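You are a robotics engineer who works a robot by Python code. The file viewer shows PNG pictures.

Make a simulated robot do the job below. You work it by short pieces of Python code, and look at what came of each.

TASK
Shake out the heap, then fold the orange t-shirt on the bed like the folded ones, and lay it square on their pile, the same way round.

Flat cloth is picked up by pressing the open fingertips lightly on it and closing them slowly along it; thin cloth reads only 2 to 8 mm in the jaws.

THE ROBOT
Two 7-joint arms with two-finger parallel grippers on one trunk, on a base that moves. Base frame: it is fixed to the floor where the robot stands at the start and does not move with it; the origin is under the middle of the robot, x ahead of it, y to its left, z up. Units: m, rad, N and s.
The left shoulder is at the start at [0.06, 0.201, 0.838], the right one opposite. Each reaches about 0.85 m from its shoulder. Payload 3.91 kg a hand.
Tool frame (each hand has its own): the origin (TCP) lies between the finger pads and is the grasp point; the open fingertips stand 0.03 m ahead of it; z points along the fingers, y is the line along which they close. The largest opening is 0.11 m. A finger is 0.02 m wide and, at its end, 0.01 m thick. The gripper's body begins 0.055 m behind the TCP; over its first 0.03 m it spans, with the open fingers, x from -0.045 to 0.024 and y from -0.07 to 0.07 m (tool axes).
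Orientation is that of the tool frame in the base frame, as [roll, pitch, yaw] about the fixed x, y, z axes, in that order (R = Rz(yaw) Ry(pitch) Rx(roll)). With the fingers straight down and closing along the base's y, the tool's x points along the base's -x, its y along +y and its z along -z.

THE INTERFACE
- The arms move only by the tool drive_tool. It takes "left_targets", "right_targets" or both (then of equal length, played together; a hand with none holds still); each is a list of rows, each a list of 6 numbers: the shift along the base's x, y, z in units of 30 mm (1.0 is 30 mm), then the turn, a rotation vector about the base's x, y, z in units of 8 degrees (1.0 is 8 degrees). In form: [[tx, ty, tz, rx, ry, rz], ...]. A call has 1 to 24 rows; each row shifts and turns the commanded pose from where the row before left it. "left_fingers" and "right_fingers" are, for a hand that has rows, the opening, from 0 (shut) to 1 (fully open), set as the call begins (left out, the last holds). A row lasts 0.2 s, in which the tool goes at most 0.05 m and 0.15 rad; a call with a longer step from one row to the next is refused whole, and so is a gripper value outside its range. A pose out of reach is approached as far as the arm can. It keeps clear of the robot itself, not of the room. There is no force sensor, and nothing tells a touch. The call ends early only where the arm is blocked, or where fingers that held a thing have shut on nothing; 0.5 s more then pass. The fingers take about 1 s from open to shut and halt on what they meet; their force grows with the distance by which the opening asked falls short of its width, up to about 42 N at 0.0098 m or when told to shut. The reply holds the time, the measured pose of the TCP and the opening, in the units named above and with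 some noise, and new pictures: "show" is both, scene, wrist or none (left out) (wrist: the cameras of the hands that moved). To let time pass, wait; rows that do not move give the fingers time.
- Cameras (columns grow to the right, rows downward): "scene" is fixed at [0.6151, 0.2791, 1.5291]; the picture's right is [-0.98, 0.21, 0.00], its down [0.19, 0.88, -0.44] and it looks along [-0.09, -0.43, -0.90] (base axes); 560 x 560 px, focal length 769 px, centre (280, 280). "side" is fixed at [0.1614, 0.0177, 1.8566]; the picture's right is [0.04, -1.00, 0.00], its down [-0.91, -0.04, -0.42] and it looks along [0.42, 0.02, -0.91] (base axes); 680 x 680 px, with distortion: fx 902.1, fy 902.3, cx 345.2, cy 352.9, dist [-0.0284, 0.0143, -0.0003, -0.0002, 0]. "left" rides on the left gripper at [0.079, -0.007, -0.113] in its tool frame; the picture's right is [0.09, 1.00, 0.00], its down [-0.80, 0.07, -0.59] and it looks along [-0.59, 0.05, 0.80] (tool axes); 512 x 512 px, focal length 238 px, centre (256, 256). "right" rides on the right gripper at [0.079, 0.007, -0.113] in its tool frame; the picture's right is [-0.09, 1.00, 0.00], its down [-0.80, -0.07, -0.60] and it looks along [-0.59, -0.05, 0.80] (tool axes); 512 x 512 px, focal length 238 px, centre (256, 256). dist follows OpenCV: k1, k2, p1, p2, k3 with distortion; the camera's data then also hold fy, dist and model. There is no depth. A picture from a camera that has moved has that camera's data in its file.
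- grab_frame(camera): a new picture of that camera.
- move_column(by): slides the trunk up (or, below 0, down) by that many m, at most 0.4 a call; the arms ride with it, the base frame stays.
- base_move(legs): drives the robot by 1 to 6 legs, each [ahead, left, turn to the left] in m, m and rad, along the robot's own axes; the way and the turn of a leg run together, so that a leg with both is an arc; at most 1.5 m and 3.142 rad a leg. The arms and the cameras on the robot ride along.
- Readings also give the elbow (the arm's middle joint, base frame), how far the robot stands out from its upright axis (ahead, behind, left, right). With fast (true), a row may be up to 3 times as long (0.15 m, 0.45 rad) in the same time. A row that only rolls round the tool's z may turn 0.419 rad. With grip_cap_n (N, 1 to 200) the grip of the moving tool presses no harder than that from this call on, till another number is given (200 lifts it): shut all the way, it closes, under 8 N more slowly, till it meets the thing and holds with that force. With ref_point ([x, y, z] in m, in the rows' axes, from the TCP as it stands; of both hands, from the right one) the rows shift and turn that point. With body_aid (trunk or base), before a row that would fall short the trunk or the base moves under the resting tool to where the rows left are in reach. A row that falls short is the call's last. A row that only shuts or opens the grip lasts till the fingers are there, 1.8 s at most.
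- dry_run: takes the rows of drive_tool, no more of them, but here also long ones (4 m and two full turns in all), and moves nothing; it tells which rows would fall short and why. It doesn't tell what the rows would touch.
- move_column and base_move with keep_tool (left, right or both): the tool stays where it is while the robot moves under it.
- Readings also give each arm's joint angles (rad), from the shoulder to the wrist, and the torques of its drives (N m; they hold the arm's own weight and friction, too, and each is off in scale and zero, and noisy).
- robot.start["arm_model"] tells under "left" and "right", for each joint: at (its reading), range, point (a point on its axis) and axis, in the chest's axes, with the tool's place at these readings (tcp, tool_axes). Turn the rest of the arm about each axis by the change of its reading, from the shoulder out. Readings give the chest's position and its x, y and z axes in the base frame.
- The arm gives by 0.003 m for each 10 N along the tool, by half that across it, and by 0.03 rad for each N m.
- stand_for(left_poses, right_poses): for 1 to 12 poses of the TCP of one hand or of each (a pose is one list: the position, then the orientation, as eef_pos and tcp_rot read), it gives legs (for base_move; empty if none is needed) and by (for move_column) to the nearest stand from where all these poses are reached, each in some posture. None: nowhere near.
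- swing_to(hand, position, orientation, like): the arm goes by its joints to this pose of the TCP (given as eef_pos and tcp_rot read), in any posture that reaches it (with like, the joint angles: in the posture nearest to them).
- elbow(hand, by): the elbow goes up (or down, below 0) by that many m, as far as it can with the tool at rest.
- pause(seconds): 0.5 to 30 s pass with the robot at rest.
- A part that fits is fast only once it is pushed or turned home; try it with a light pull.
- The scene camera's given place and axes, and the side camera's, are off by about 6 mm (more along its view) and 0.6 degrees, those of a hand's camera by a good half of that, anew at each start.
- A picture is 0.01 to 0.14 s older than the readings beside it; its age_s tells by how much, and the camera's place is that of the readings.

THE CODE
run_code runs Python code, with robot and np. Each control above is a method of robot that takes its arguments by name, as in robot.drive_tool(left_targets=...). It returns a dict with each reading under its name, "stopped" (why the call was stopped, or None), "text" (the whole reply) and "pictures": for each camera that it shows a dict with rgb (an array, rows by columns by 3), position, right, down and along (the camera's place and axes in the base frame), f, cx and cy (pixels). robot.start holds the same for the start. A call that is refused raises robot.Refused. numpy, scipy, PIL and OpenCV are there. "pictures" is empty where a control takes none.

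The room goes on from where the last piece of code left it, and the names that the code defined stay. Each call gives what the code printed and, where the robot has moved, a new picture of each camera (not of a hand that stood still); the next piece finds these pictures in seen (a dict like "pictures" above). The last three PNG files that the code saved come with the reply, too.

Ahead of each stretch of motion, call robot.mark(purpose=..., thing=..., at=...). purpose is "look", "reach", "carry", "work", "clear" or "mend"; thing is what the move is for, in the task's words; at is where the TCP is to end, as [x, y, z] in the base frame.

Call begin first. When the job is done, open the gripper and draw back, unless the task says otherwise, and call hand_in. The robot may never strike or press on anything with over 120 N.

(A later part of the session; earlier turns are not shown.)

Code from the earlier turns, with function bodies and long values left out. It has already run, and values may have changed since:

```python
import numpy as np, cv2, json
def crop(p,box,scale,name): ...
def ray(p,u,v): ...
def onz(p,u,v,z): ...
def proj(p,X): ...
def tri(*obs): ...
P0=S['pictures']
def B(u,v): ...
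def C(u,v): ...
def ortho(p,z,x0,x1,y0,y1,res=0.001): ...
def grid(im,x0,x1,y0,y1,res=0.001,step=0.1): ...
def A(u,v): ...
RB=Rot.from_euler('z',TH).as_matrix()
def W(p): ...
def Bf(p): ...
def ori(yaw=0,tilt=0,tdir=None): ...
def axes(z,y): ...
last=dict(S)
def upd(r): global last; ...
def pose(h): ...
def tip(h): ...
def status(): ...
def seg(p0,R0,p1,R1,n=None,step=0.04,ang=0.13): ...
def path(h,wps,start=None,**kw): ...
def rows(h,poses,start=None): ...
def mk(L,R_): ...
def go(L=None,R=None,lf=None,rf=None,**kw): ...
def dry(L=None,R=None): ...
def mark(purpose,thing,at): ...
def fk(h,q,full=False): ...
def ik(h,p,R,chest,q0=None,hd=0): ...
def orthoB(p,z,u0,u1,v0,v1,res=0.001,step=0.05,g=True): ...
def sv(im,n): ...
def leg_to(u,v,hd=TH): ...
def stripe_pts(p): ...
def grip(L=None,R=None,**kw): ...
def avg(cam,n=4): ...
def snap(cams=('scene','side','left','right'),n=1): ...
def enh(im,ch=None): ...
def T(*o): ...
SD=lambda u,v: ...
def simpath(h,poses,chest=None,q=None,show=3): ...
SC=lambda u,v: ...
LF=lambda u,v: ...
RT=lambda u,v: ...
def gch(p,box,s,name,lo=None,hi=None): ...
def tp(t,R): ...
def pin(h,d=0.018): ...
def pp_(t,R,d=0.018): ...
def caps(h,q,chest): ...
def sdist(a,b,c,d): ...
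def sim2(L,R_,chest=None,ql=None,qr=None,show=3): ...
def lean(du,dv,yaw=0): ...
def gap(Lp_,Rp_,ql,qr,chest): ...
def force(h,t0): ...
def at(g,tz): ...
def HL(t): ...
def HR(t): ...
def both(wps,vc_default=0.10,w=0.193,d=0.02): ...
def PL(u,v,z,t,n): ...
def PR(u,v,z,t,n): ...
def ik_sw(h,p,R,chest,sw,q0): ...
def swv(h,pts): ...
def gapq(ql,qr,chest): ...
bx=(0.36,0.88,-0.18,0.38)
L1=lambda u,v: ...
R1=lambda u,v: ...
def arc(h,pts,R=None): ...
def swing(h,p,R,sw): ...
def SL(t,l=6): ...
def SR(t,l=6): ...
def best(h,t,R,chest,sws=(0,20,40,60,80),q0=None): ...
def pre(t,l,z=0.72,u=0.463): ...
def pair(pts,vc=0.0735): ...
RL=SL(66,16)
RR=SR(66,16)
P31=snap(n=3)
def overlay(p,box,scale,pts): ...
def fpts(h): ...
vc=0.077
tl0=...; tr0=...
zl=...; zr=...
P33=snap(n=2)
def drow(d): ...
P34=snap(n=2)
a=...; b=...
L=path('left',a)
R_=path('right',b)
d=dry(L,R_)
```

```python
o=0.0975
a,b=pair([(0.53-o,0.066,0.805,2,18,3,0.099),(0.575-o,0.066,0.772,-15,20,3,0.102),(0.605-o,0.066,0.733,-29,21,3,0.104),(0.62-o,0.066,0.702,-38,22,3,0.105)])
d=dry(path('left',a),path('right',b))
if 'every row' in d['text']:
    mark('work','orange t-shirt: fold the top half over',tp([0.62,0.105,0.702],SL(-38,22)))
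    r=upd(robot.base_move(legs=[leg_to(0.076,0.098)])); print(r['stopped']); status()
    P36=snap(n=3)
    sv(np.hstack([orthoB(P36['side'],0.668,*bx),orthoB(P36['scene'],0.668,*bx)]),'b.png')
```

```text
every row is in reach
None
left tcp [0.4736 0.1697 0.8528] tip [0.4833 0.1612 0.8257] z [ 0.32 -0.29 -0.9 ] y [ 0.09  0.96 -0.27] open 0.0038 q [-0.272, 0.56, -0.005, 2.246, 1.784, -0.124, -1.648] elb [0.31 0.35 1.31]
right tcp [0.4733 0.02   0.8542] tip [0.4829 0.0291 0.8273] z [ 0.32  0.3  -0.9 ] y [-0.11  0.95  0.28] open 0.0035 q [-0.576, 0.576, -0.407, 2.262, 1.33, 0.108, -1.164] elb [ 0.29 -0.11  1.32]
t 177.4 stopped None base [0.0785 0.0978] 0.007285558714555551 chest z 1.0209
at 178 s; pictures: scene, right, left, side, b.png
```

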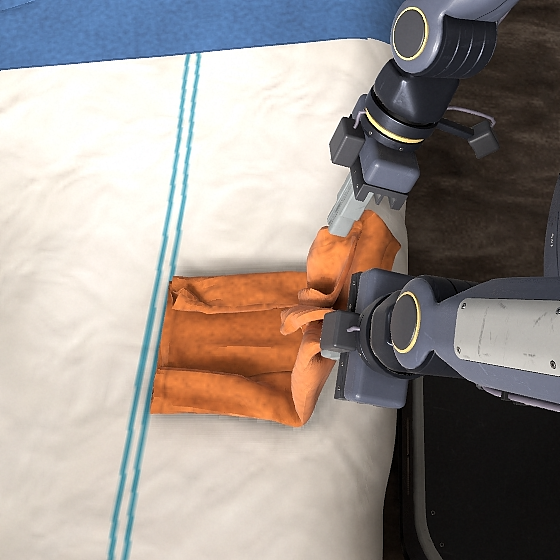

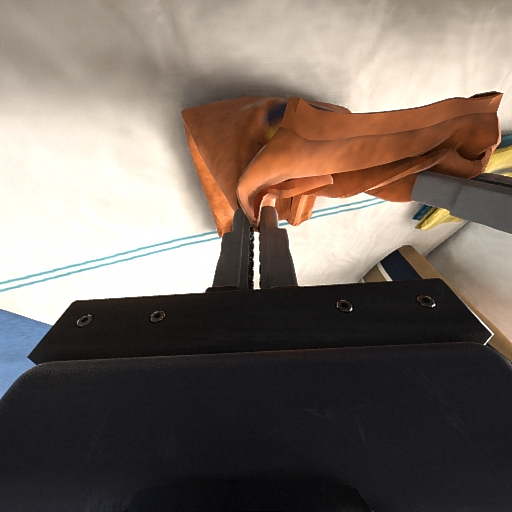

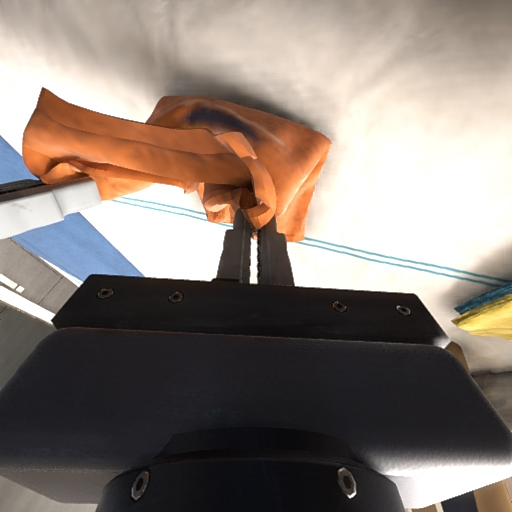

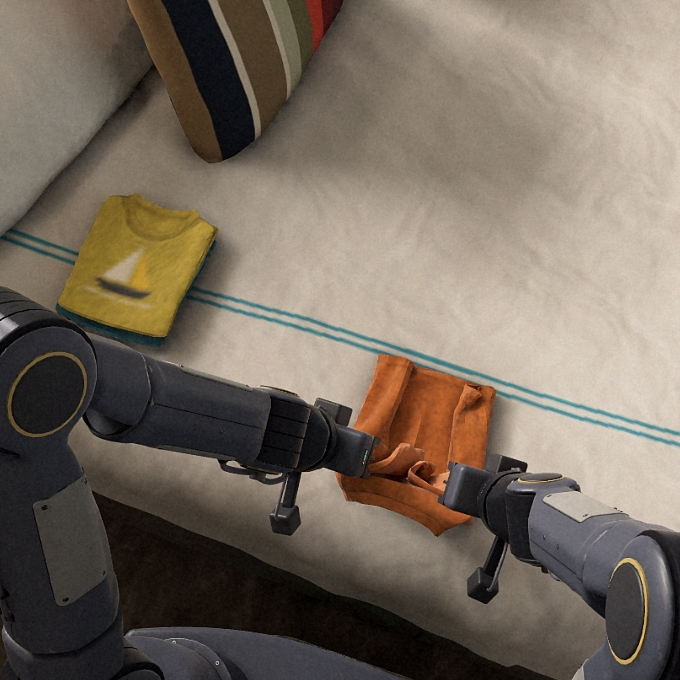

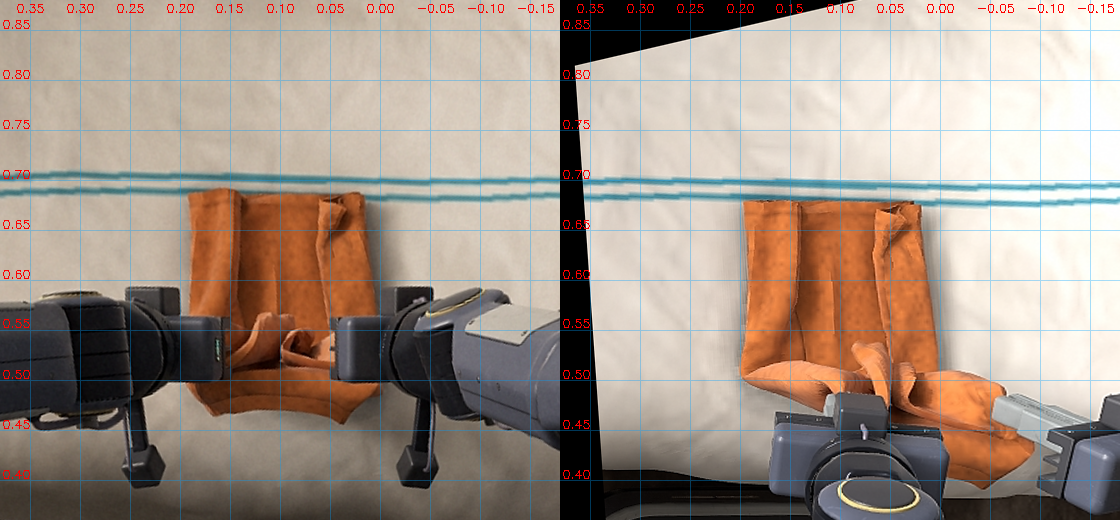

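```python
a,b=pair([(0.53,0.066,0.808,2,18,3,0.099),(0.575,0.066,0.775,-15,20,3,0.102),(0.605,0.066,0.736,-29,21,3,0.104),(0.62,0.066,0.706,-38,22,3,0.105)])
L=path('left',a);R_=path('right',b); d=dry(L,R_)
if 'every row' in d['text']:
    r=go(L,R_); status()
    P37=snap(n=3)
    sv(np.hstack([orthoB(P37['side'],0.675,*bx),orthoB(P37['scene'],0.675,*bx)]),'b.png')
```

```text
every row is in reach
left tcp [0.6369 0.1828 0.7272] tip [0.6198 0.1714 0.7053] z [-0.57 -0.38 -0.73] y [-0.23  0.93 -0.3 ] open 0.0038 q [0.171, 1.672, 0.853, 0.429, 2.407, -1.78, -2.751] elb [0.46 0.34 0.97]
right tcp [0.6373 0.0279 0.7277] tip [0.6201 0.039  0.7058] z [-0.57  0.37 -0.73] y [0.23 0.93 0.29] open 0.0035 q [-0.138, 1.656, -0.716, 0.428, 0.798, 1.785, 0.082] elb [ 0.47 -0.05  1.01]
t 180.6 stopped None base [0.0783 0.0977] 0.007285558714555551 chest z 1.0209
at 181 s; pictures: scene, right, left, side, b.png
```

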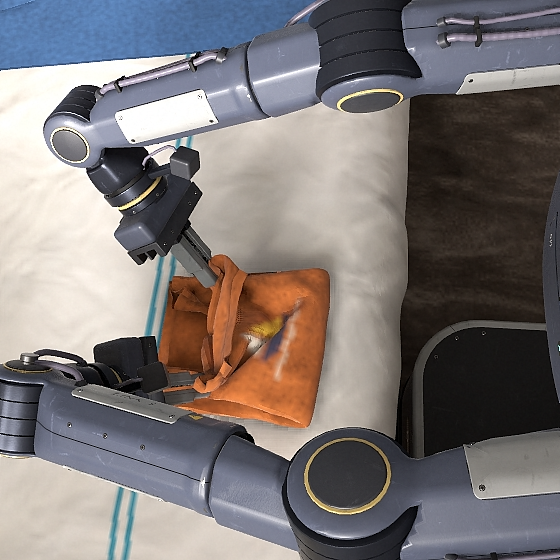

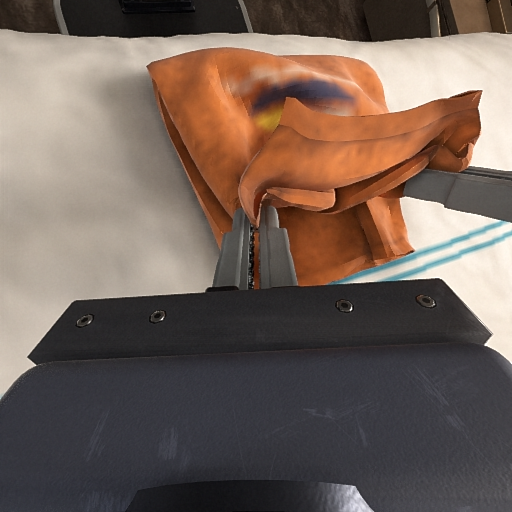

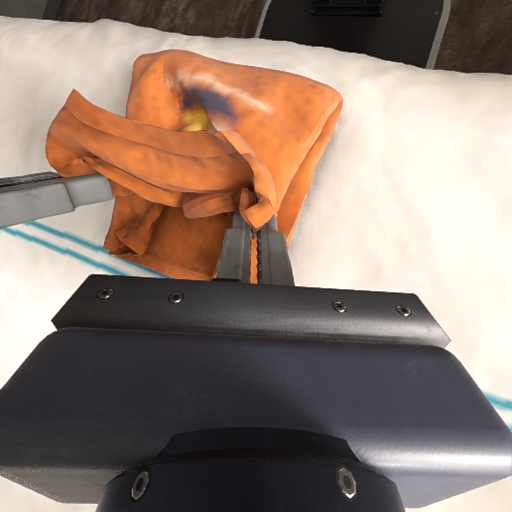

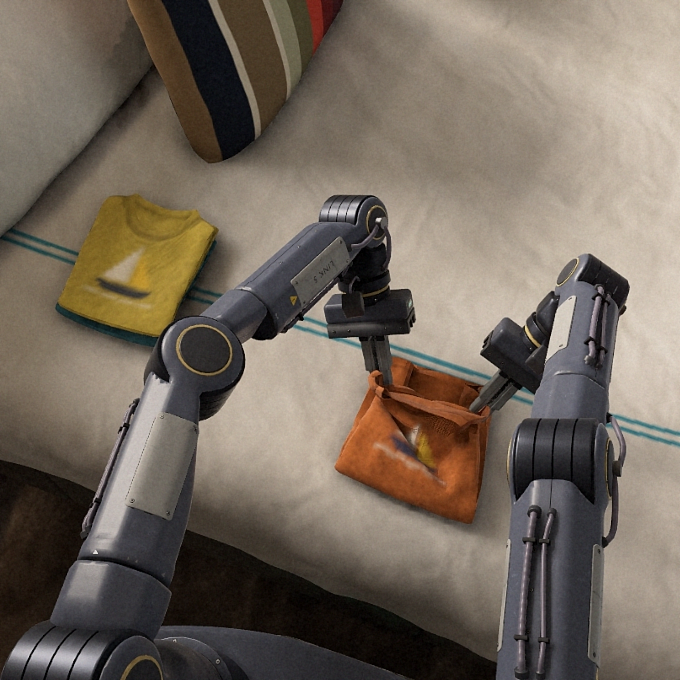

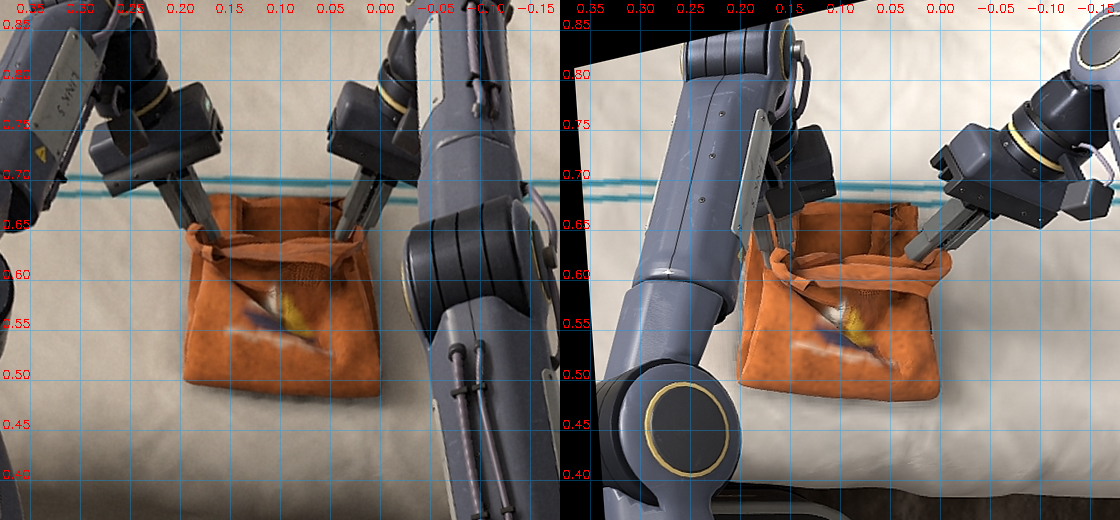

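```python
crop(P37['side'],(320,340,520,540),5,'a.png')
crop(P37['scene'],(140,240,340,440),5,'b.png')
im=np.hstack([P37['right']['rgb'][30:300,130:512],P37['left']['rgb'][30:300,20:360]]); crop(im,(0,0,im.shape[1],im.shape[0]),2.2,'c.png')
print('Rneck',T((P37['right'],288,97),(P37['left'],75,89)))
print('Lneck',T((P37['right'],480,92),(P37['left'],222,131)))
```

```text
Rneck (array([0.576, 0.056, 0.759]), array([0.002, 0.002]))
Lneck (array([0.593, 0.164, 0.77 ]), array([0.001, 0.001]))
at 181 s; pictures: a.png, b.png, c.png
```

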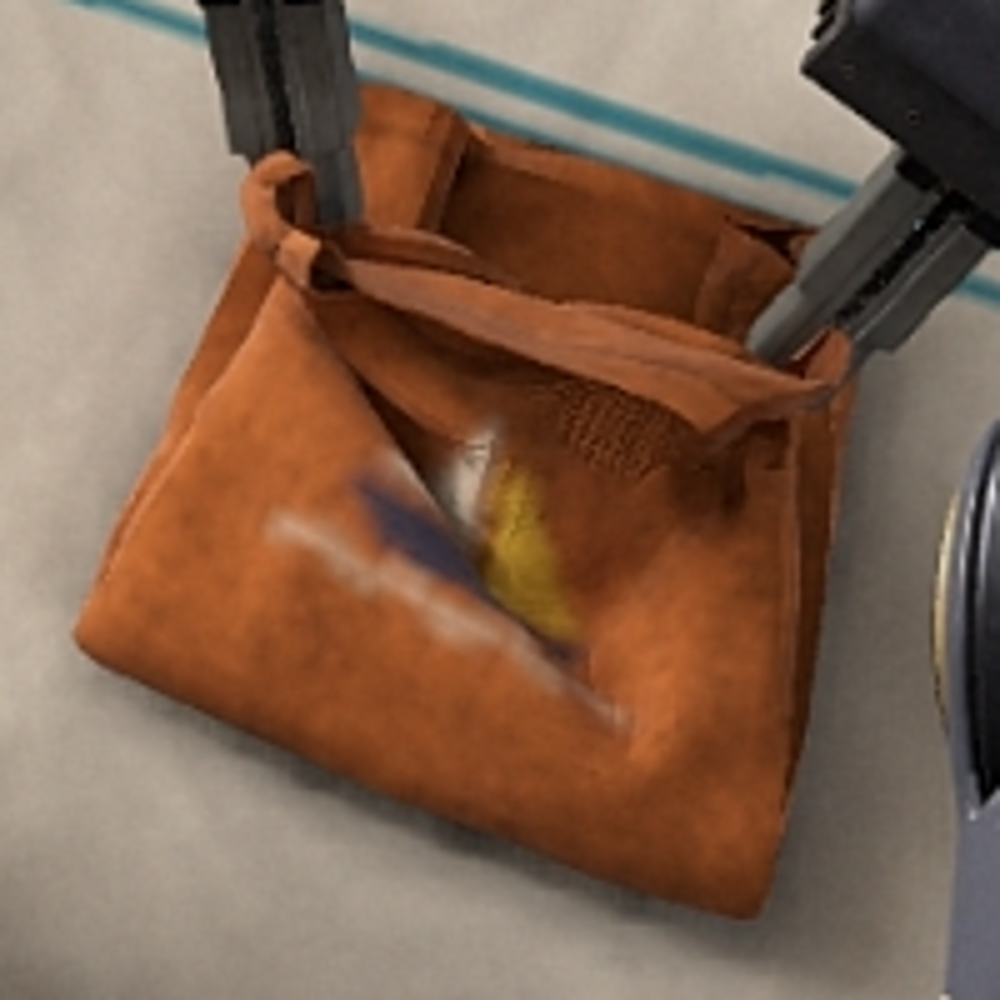

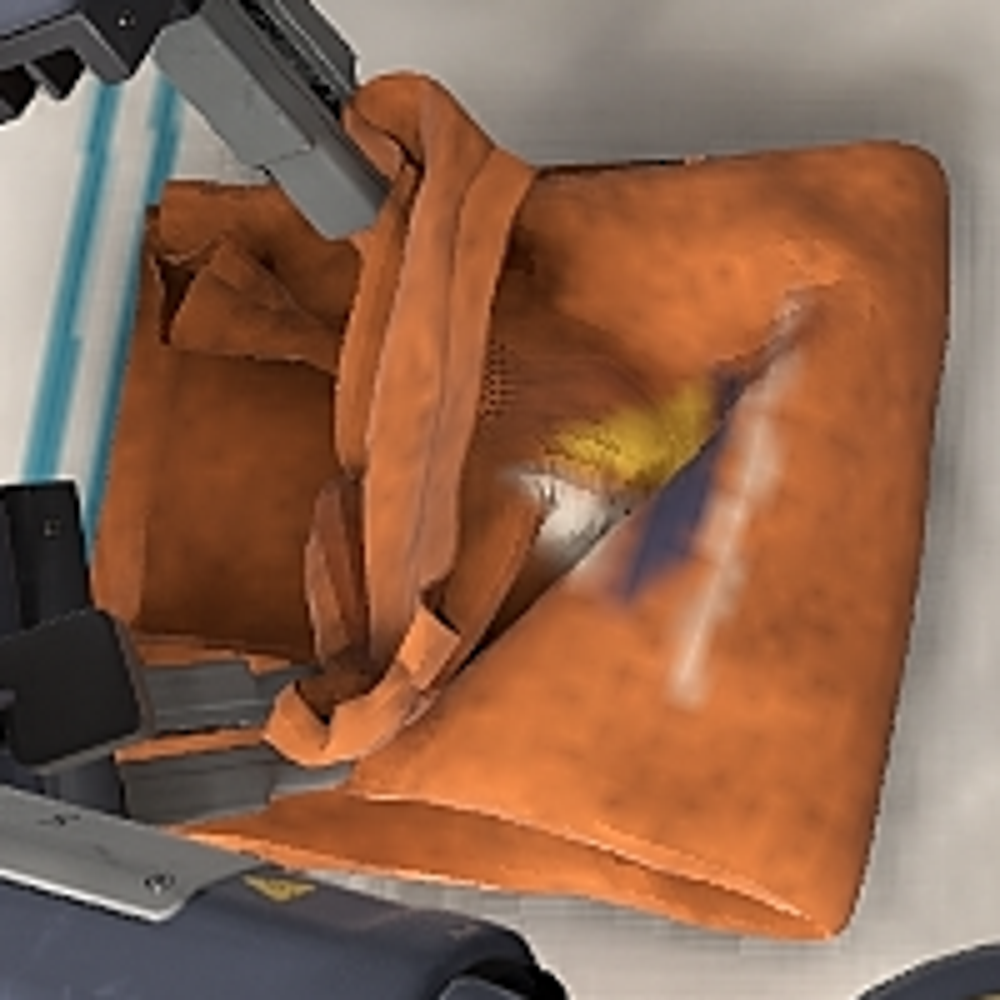

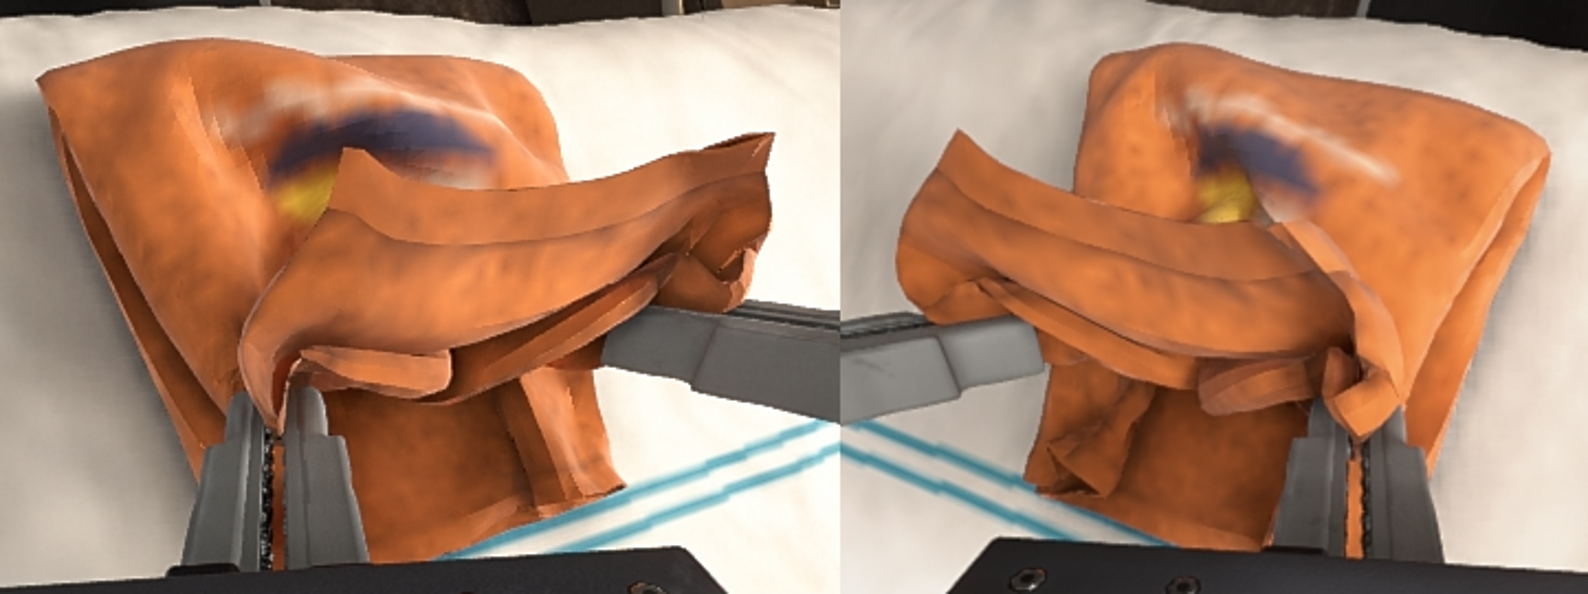

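```python
ch=Bf(last['chest position']); ql0=np.array(last['left_joint angles']); qr0=np.array(last['right_joint angles'])
for cz in (0.86,0.94,1.02):
    c=np.array([ch[0],ch[1],cz])
    for l in (25,35,45):
        s=''
        for t in (-45,-52,-60,-68):
            ql,el=ik('left',tp([0.618,0.165,0.703],SL(t,l)),SL(t,l),c,ql0); qr,er=ik('right',tp([0.615,0.031,0.703],SR(t,l)),SR(t,l),c,qr0)
            s+=' t%d: %.3f %.3f'%(t,el,er)
            if max(el,er)<0.002: kq=(ql.round(1),qr.round(1))
        print(cz,l,s,kq)
for t,l in ((-42,30),(-46,35),(-50,40),(-55,45),(-60,50)):
    L=path('left',[(tp([0.618,0.165,0.703],SL(t,l)),SL(t,l),5)]); R_=path('right',[(tp([0.615,0.031,0.703],SR(t,l)),SR(t,l),5)])
    print(t,l); dry(L,R_)
```

```text
Traceback (most recent call last):
  File "code87", line 10, in <module>
    print(cz,l,s,kq)
                 ^^
NameError: name 'kq' is not defined
at 181 s; pictures: none, as the robot has not moved
```

```python
for cz in (0.86,0.94,1.02):
    c=np.array([ch[0],ch[1],cz])
    for l in (25,35,45,55):
        s=''; kq=None
        for t in (-45,-52,-60,-68):
            ql,el=ik('left',tp([0.618,0.165,0.703],SL(t,l)),SL(t,l),c,ql0); qr,er=ik('right',tp([0.615,0.031,0.703],SR(t,l)),SR(t,l),c,qr0)
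            s+=' t%d: %.3f %.3f'%(t,el,er)
            if max(el,er)<0.002: kq=(ql.round(1),qr.round(1))
        print(cz,l,s,kq)
for t,l in ((-42,30),(-46,35),(-50,40),(-55,45),(-60,50)):
    L=path('left',[(tp([0.618,0.165,0.703],SL(t,l)),SL(t,l),5)]); R_=path('right',[(tp([0.615,0.031,0.703],SR(t,l)),SR(t,l),5)])
    print(t,l); dry(L,R_)
```

```text
0.86 25  t-45: 0.002 0.001 t-52: 0.019 0.016 t-60: 0.038 0.035 t-68: 0.055 0.052 None
0.86 35  t-45: 0.000 0.000 t-52: 0.004 0.001 t-60: 0.020 0.017 t-68: 0.034 0.031 (array([ 0.3,  1.4,  1. ,  0.6,  2.6, -1.9, -2.5]), array([-0.2,  1.4, -0.7,  0.7,  0.9,  2. ,  0.2]))
0.86 45  t-45: 0.000 0.000 t-52: 0.000 0.000 t-60: 0.000 0.000 t-68: 0.012 0.009 (array([ 0.3,  1.5,  1. ,  0.5,  2.8, -2. , -2.3]), array([0.1, 1.4, 0.1, 0.5, 0.5, 2. , 0.6]))
0.86 55  t-45: 0.000 0.000 t-52: 0.000 0.000 t-60: 0.000 0.000 t-68: 0.000 0.000 (array([ 0.4,  1.6,  1.2,  0.6,  2.8, -1.9, -2.1]), array([ 0.1,  1.4, -0.2,  0.6,  0.9,  2. ,  0.6]))
0.94 25  t-45: 0.000 0.000 t-52: 0.015 0.013 t-60: 0.035 0.032 t-68: 0.053 0.050 (array([ 0.1,  1.6,  0.9,  0.4,  2.5, -2. , -2.6]), array([-0.1,  1.6, -0.6,  0.4,  0.8,  2. ,  0.2]))
0.94 35  t-45: 0.000 0.000 t-52: 0.002 0.001 t-60: 0.019 0.017 t-68: 0.035 0.033 (array([ 0.3,  1.6,  1. ,  0.5,  2.6, -1.8, -2.6]), array([-0.1,  1.5, -0.6,  0.6,  0.9,  1.9,  0.1]))
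0.94 45  t-45: 0.000 0.000 t-52: 0.000 0.000 t-60: 0.003 0.001 t-68: 0.016 0.014 (array([ 0.3,  1.6,  1. ,  0.5,  2.7, -1.8, -2.5]), array([-0. ,  1.5, -0.6,  0.5,  1. ,  1.9,  0.2]))
0.94 55  t-45: 0.000 0.000 t-52: 0.000 0.000 t-60: 0.000 0.000 t-68: 0.000 0.000 (array([ 0.4,  1.7,  1.1,  0.4,  2.8, -1.9, -2.3]), array([ 0.2,  1.6, -0.2,  0.4,  0.9,  2. ,  0.5]))
1.02 25  t-45: 0.004 0.002 t-52: 0.021 0.019 t-60: 0.040 0.038 t-68: 0.059 0.057 None
1.02 35  t-45: 0.000 0.000 t-52: 0.011 0.009 t-60: 0.028 0.026 t-68: 0.044 0.042 (array([ 0.2,  1.8,  0.9,  0.3,  2.5, -1.9, -2.7]), array([ 0. ,  1.7, -0.6,  0.3,  0.9,  1.9,  0.2]))
1.02 45  t-45: 0.000 0.000 t-52: 0.000 0.000 t-60: 0.015 0.013 t-68: 0.029 0.027 (array([ 0.2,  1.9,  1. ,  0.1,  2.6, -2. , -2.7]), array([ 0.1,  1.8, -0.5,  0.2,  1. ,  1.9,  0.3]))
1.02 55  t-45: 0.000 0.000 t-52: 0.000 0.000 t-60: 0.001 0.000 t-68: 0.012 0.010 (array([ 0.3,  1.9,  1.1,  0.1,  2.7, -2. , -2.6]), array([ 0.2,  1.9, -0.5,  0.1,  1.1,  2. ,  0.4]))
-42 30
every row is in reach
-46 35
every row is in reach
-50 40
every row is in reach
-55 45
left hand would fall short: row 5 (row 5: joint 4, 6 at its end (1 is at the shoulder); short by 0.003 m and 0.105 rad; the last pose is in reach with the trunk moved by -0.05 m; with body_aid the robot looks for a place from which the rows are in reach)
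-60 50
left hand would fall short: row 4 (row 4: joint 4, 6 at its end (1 is at the shoulder); short by 0.004 m and 0.122 rad; the last pose is in reach with the trunk moved by -0.05 m; with body_aid the robot looks for a place from which the rows are in reach)
at 181 s; pictures: scene, side
```

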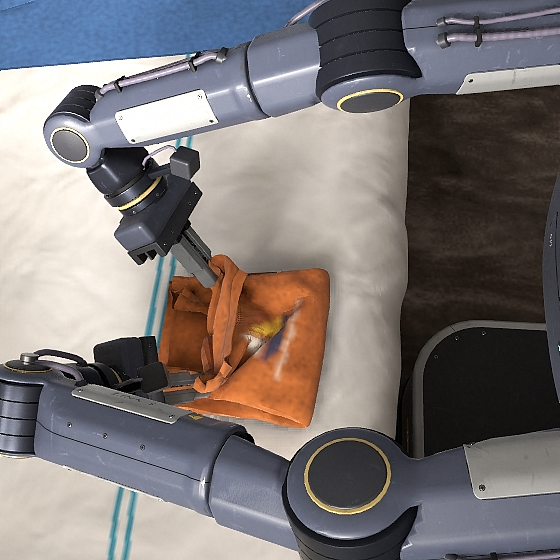

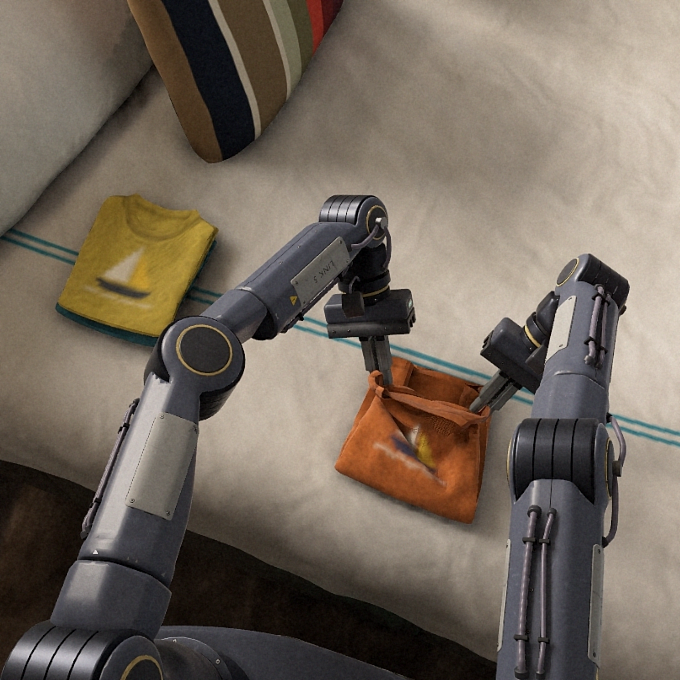

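```python
mark('work','orange t-shirt: roll the collar over',tp([0.618,0.099,0.71],SL(-58,48)))
r=upd(robot.move_column(by=-0.075,keep_tool='both')); print(r['stopped']); status()
L=path('left',[(tp([0.621,0.161,0.711],SL(-58,48)),SL(-58,48),6)]); R_=path('right',[(tp([0.619,0.036,0.711],SR(-58,48)),SR(-58,48),6)])
d=dry(L,R_)
if 'every row' in d['text']:
    r=go(L,R_); status()
    P38=snap(n=3)
    crop(P38['side'],(320,340,520,540),5,'a.png')
    crop(P38['scene'],(140,240,340,440),5,'b.png')
```

```text
None
left tcp [0.6363 0.1824 0.7279] tip [0.6192 0.1711 0.706 ] z [-0.57 -0.37 -0.73] y [-0.23  0.93 -0.3 ] open 0.0038 q [0.19, 1.517, 0.894, 0.59, 2.45, -1.82, -2.632] elb [0.46 0.37 0.94]
right tcp [0.6372 0.028  0.7288] tip [0.62   0.0392 0.7069] z [-0.57  0.37 -0.73] y [0.23 0.93 0.29] open 0.0035 q [-0.229, 1.487, -0.728, 0.585, 0.785, 1.836, 0.073] elb [ 0.46 -0.04  1.  ]
t 182.5 stopped None base [0.0784 0.0977] 0.007285558714555551 chest z 0.9455
every row is in reach
left tcp [0.6387 0.1833 0.7217] tip [0.6218 0.1609 0.7111] z [-0.57 -0.75 -0.35] y [-0.63  0.67 -0.39] open 0.0038 q [0.307, 1.707, 1.183, 0.387, 2.595, -1.934, -2.423] elb [0.45 0.38 0.87]
right tcp [0.6352 0.0136 0.7206] tip [0.6182 0.0359 0.7101] z [-0.57  0.74 -0.35] y [0.63 0.67 0.39] open 0.0035 q [0.033, 1.587, -0.522, 0.454, 1.037, 1.993, 0.36] elb [ 0.47 -0.11  0.94]
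t 184.4 stopped None base [0.0784 0.0977] 0.007285558714555551 chest z 0.9454
at 185 s; pictures: scene, right, left, side, a.png, b.png
```

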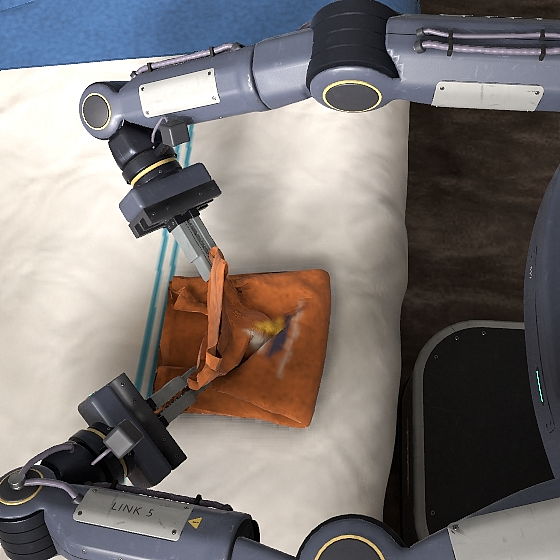

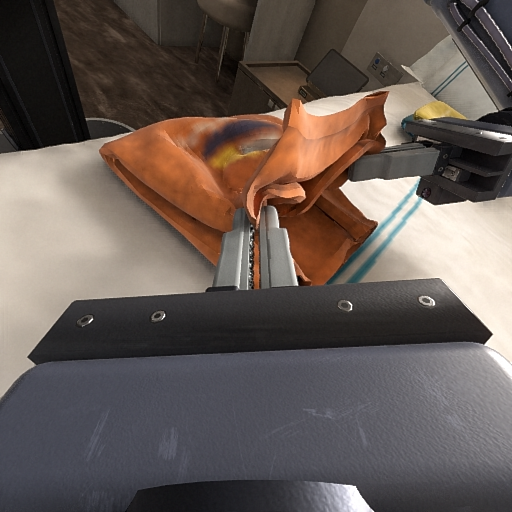

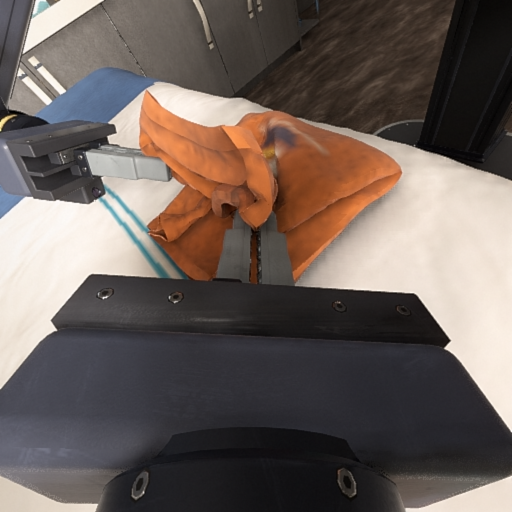

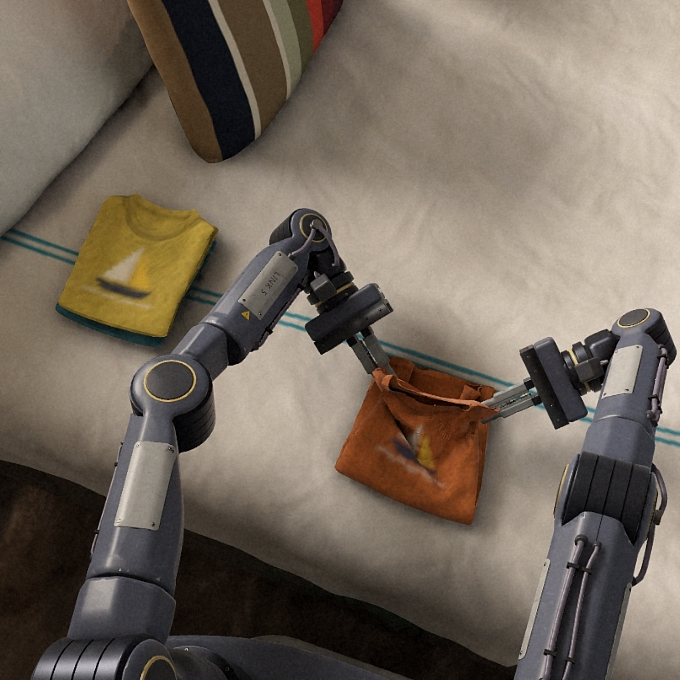

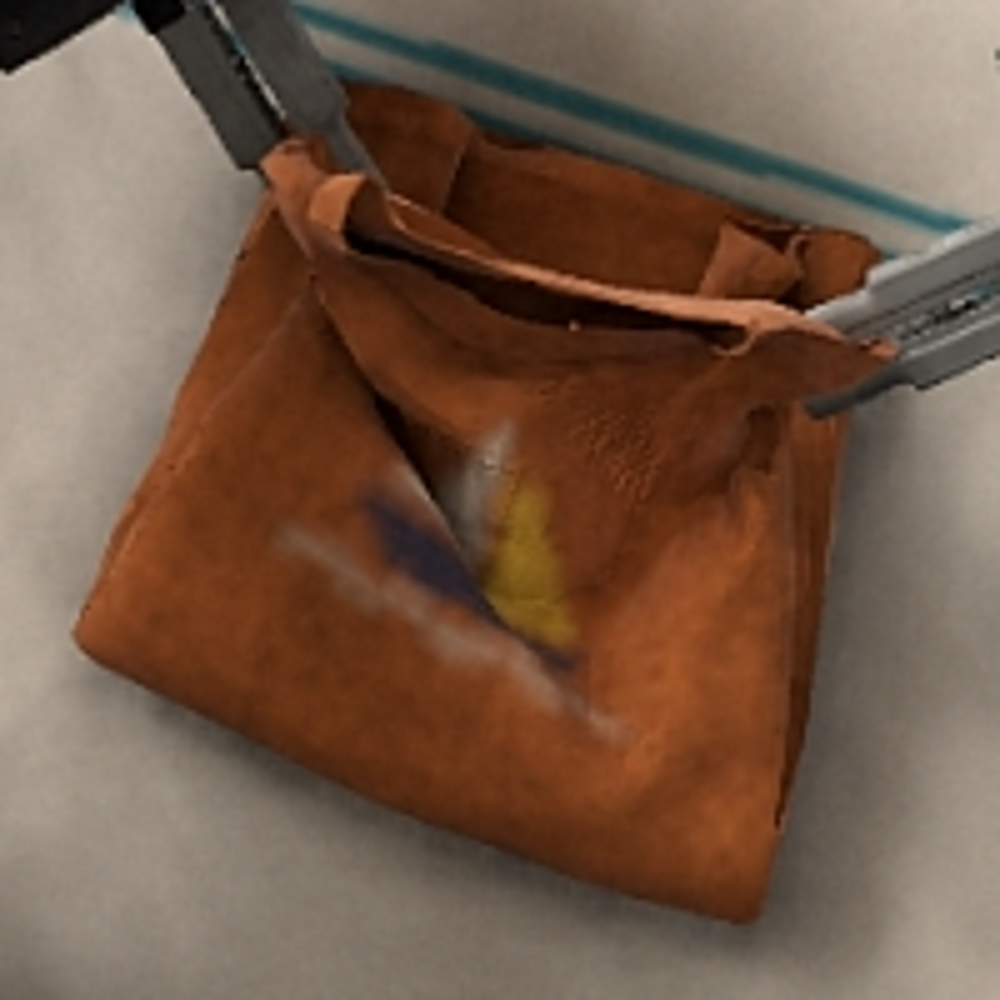

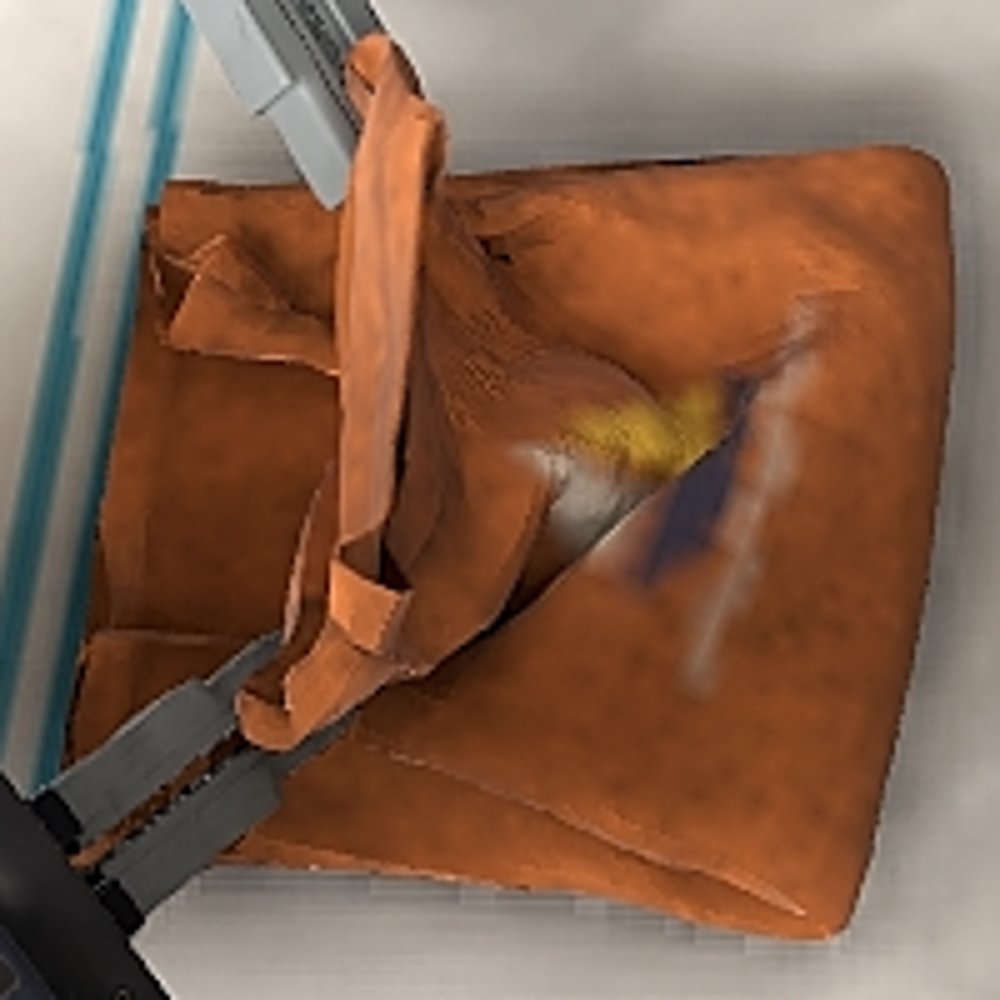

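```python
L=path('left',[(tp([0.623,0.163,0.711],SL(-58,48)),SL(-58,48),2),(tp([0.635,0.215,0.722],SL(-50,46)),SL(-50,46),3),(tp([0.64,0.245,0.755],SL(-32,36)),SL(-32,36),3)])
R_=path('right',[(tp([0.619,0.034,0.710],SR(-58,48)),SR(-58,48),2),(tp([0.635,-0.018,0.722],SR(-50,46)),SR(-50,46),3),(tp([0.64,-0.048,0.755],SR(-32,36)),SR(-32,36),3)])
d=dry(L,R_)
if 'every row' in d['text']:
    mark('clear','orange t-shirt',tp([0.64,0.245,0.755],SL(-32,36)))
    r=grip(0.22,0.22)
    r=go(L[1:],R_[1:]); status()
    P39=snap(n=3)
    crop(P39['side'],(320,330,520,530),5,'a.png')
    crop(P39['scene'],(130,240,340,450),5,'b.png')
    sv(np.hstack([orthoB(P39['side'],0.678,*bx),orthoB(P39['scene'],0.678,*bx)]),'c.png')
```

```text
every row is in reach
left tcp [0.6517 0.2628 0.7758] tip [0.6389 0.2453 0.7551] z [-0.43 -0.59 -0.69] y [-0.31  0.81 -0.5 ] open 0.0238 q [0.447, 1.424, 1.147, 0.709, 2.402, -1.796, -2.665] elb [0.43 0.45 0.94]
right tcp [ 0.6516 -0.0652  0.7754] tip [ 0.6389 -0.0475  0.7547] z [-0.43  0.59 -0.69] y [0.31 0.81 0.5 ] open 0.0245 q [-0.019, 1.26, -0.511, 0.726, 0.682, 1.772, -0.072] elb [ 0.46 -0.13  1.05]
t 192.4 stopped None base [0.0783 0.0977] 0.007285558714555551 chest z 0.947
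at 192 s; pictures: scene, right, left, side, a.png, b.png, c.png
```

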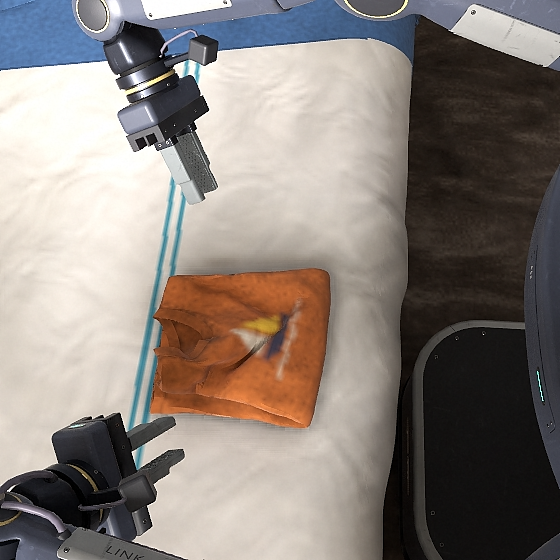

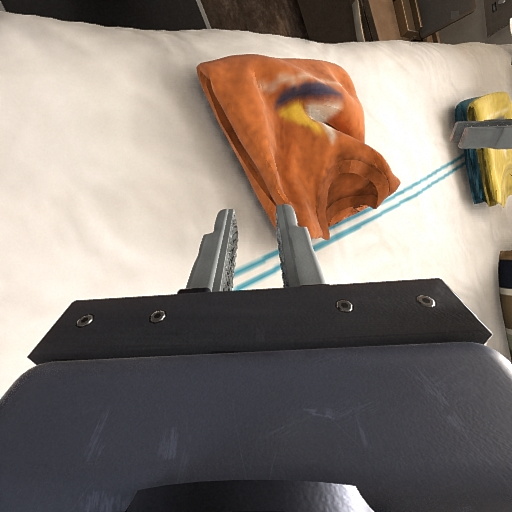

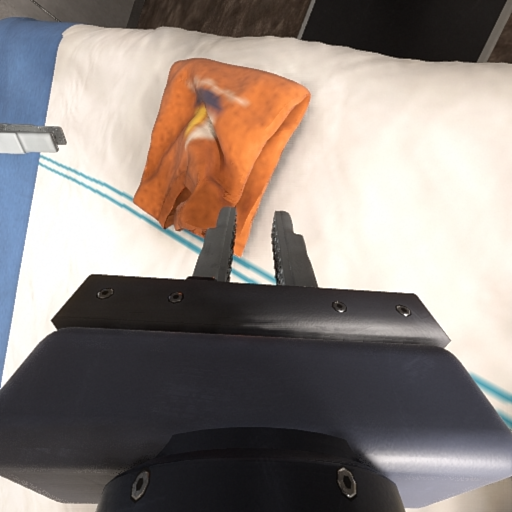

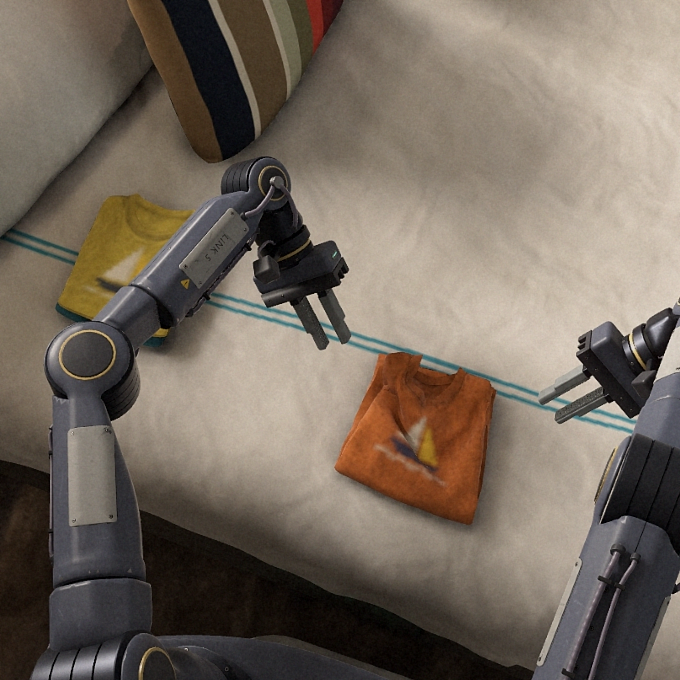

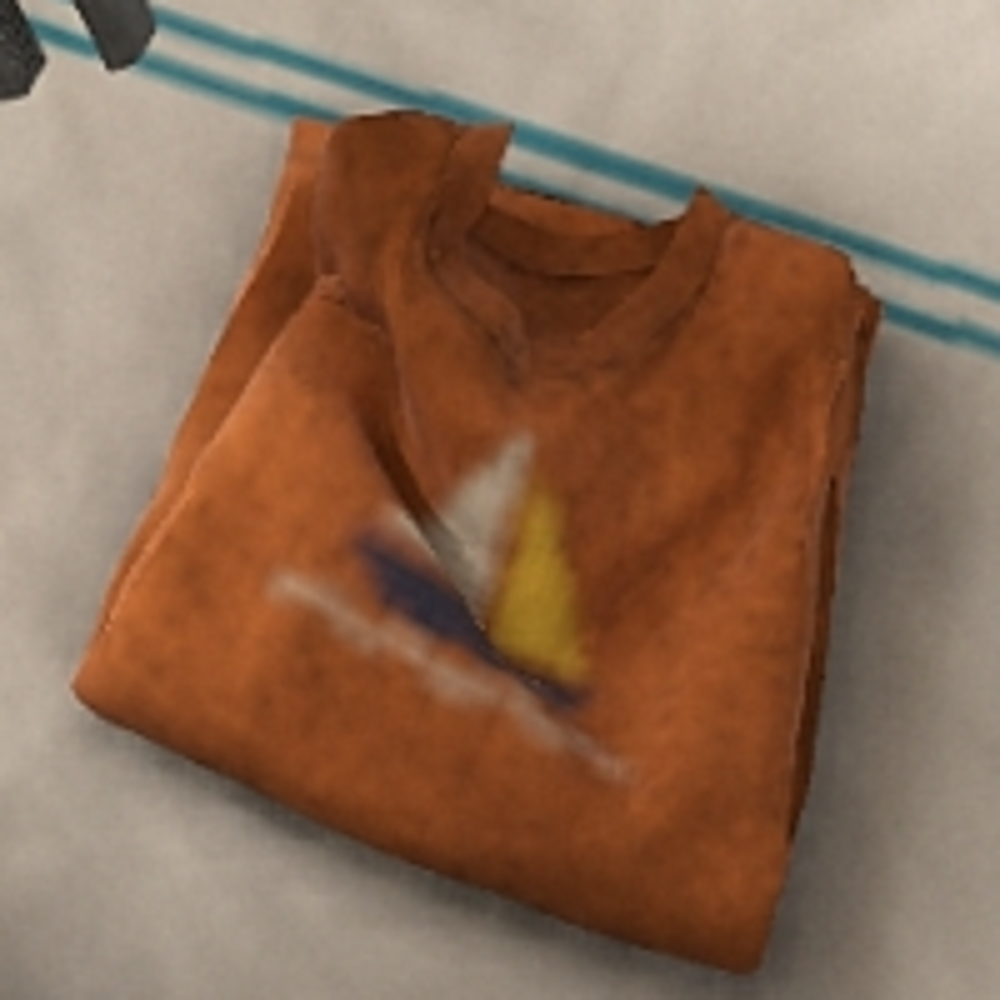

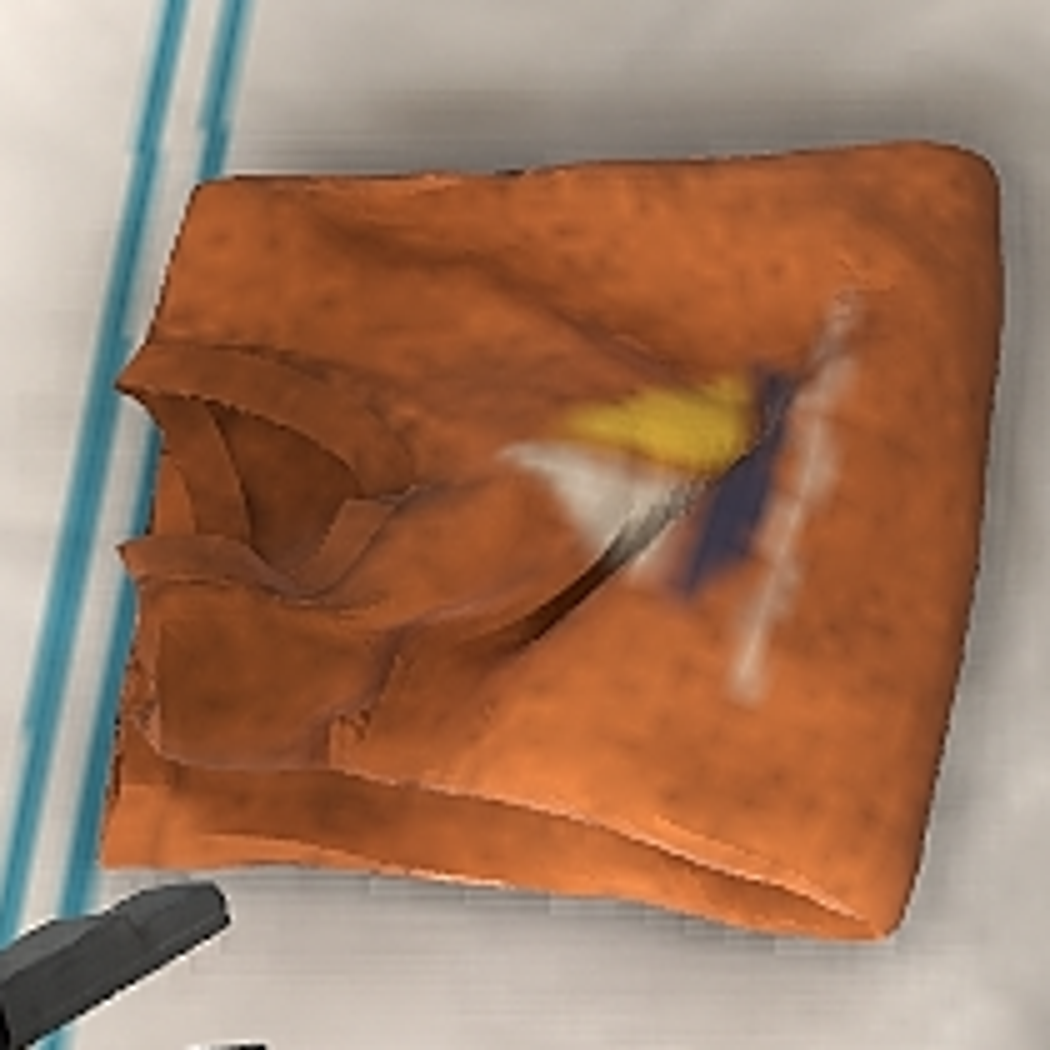

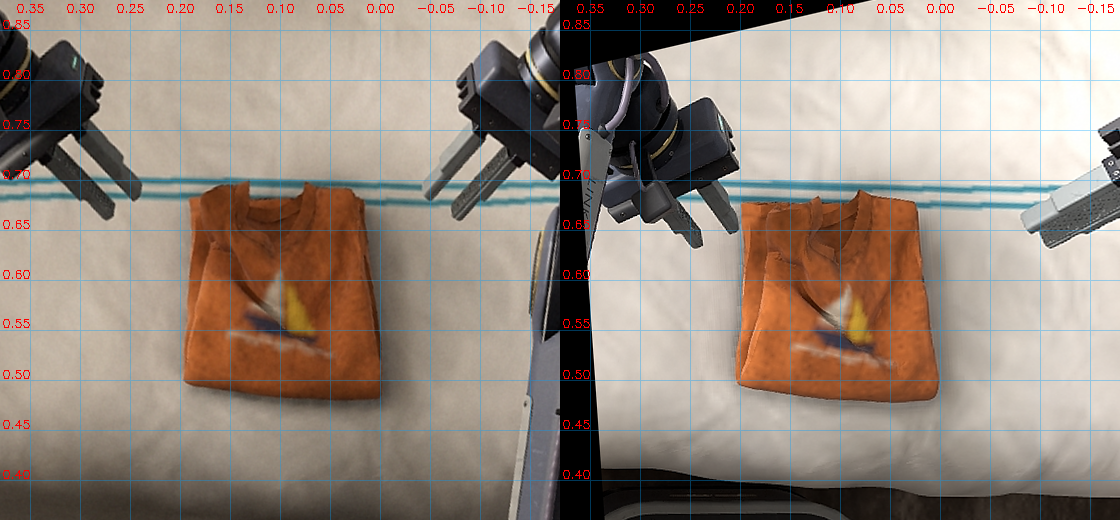

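```python
P39=snap(n=5)
crop(P39['left'],(120,45,330,270),5,'a.png')
crop(P39['right'],(185,40,415,255),5,'b.png')
sv(np.hstack([orthoB(P39['side'],0.685,0.46,0.72,-0.03,0.23,res=0.0005,step=0.02),orthoB(P39['scene'],0.685,0.46,0.72,-0.03,0.23,res=0.0005,step=0.02),orthoB(P0['side'] if 'side' in P0 else P31['side'],0.695,0.575,0.835,0.445,0.705,res=0.0005,step=0.02)]),'c.png')
S=P39['side'];C=P39['scene']
def sp(x,y): return (S,320+x/5-0.5,330+y/5-0.5)
def cp(x,y): return (C,130+x/5-0.5,240+y/5-0.5)
for n,a,b in [('Lneck',(513,127),(118,547)),('Rneck',(700,187),(117,385)),('Lshoulder',(335,130),(150,745)),('Lkink',(325,280),(335,730)),('Rshoulder',(848,260),(197,186)),('Lhem',(295,121),(103,862)),('sailtop',(527,432),(500,455)),('waveL',(275,583),(745,697)),('waveR',(628,773),(850,293)),('Lfold',(76,688),(882,935))]:
    print(n,T(sp(*a),cp(*b)))
```

```text
Lneck (array([0.681, 0.131, 0.709]), array([0.004, 0.004]))
Rneck (array([0.695, 0.077, 0.677]), array([0.005, 0.005]))
Lshoulder (array([0.667, 0.178, 0.707]), array([0.003, 0.003]))
Lkink (array([0.627, 0.168, 0.695]), array([0.002, 0.002]))
Rshoulder (array([0.678, 0.032, 0.695]), array([0.004, 0.004]))
Lhem (array([0.681, 0.194, 0.67 ]), array([0.004, 0.004]))
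sailtop (array([0.597, 0.102, 0.706]), array([0.004, 0.004]))
waveL (array([0.536, 0.154, 0.699]), array([0.004, 0.004]))
waveR (array([0.518, 0.049, 0.692]), array([0.003, 0.003]))
Lfold (array([0.501, 0.199, 0.668]), array([0.003, 0.003]))
at 192 s; pictures: a.png, b.png, c.png
```

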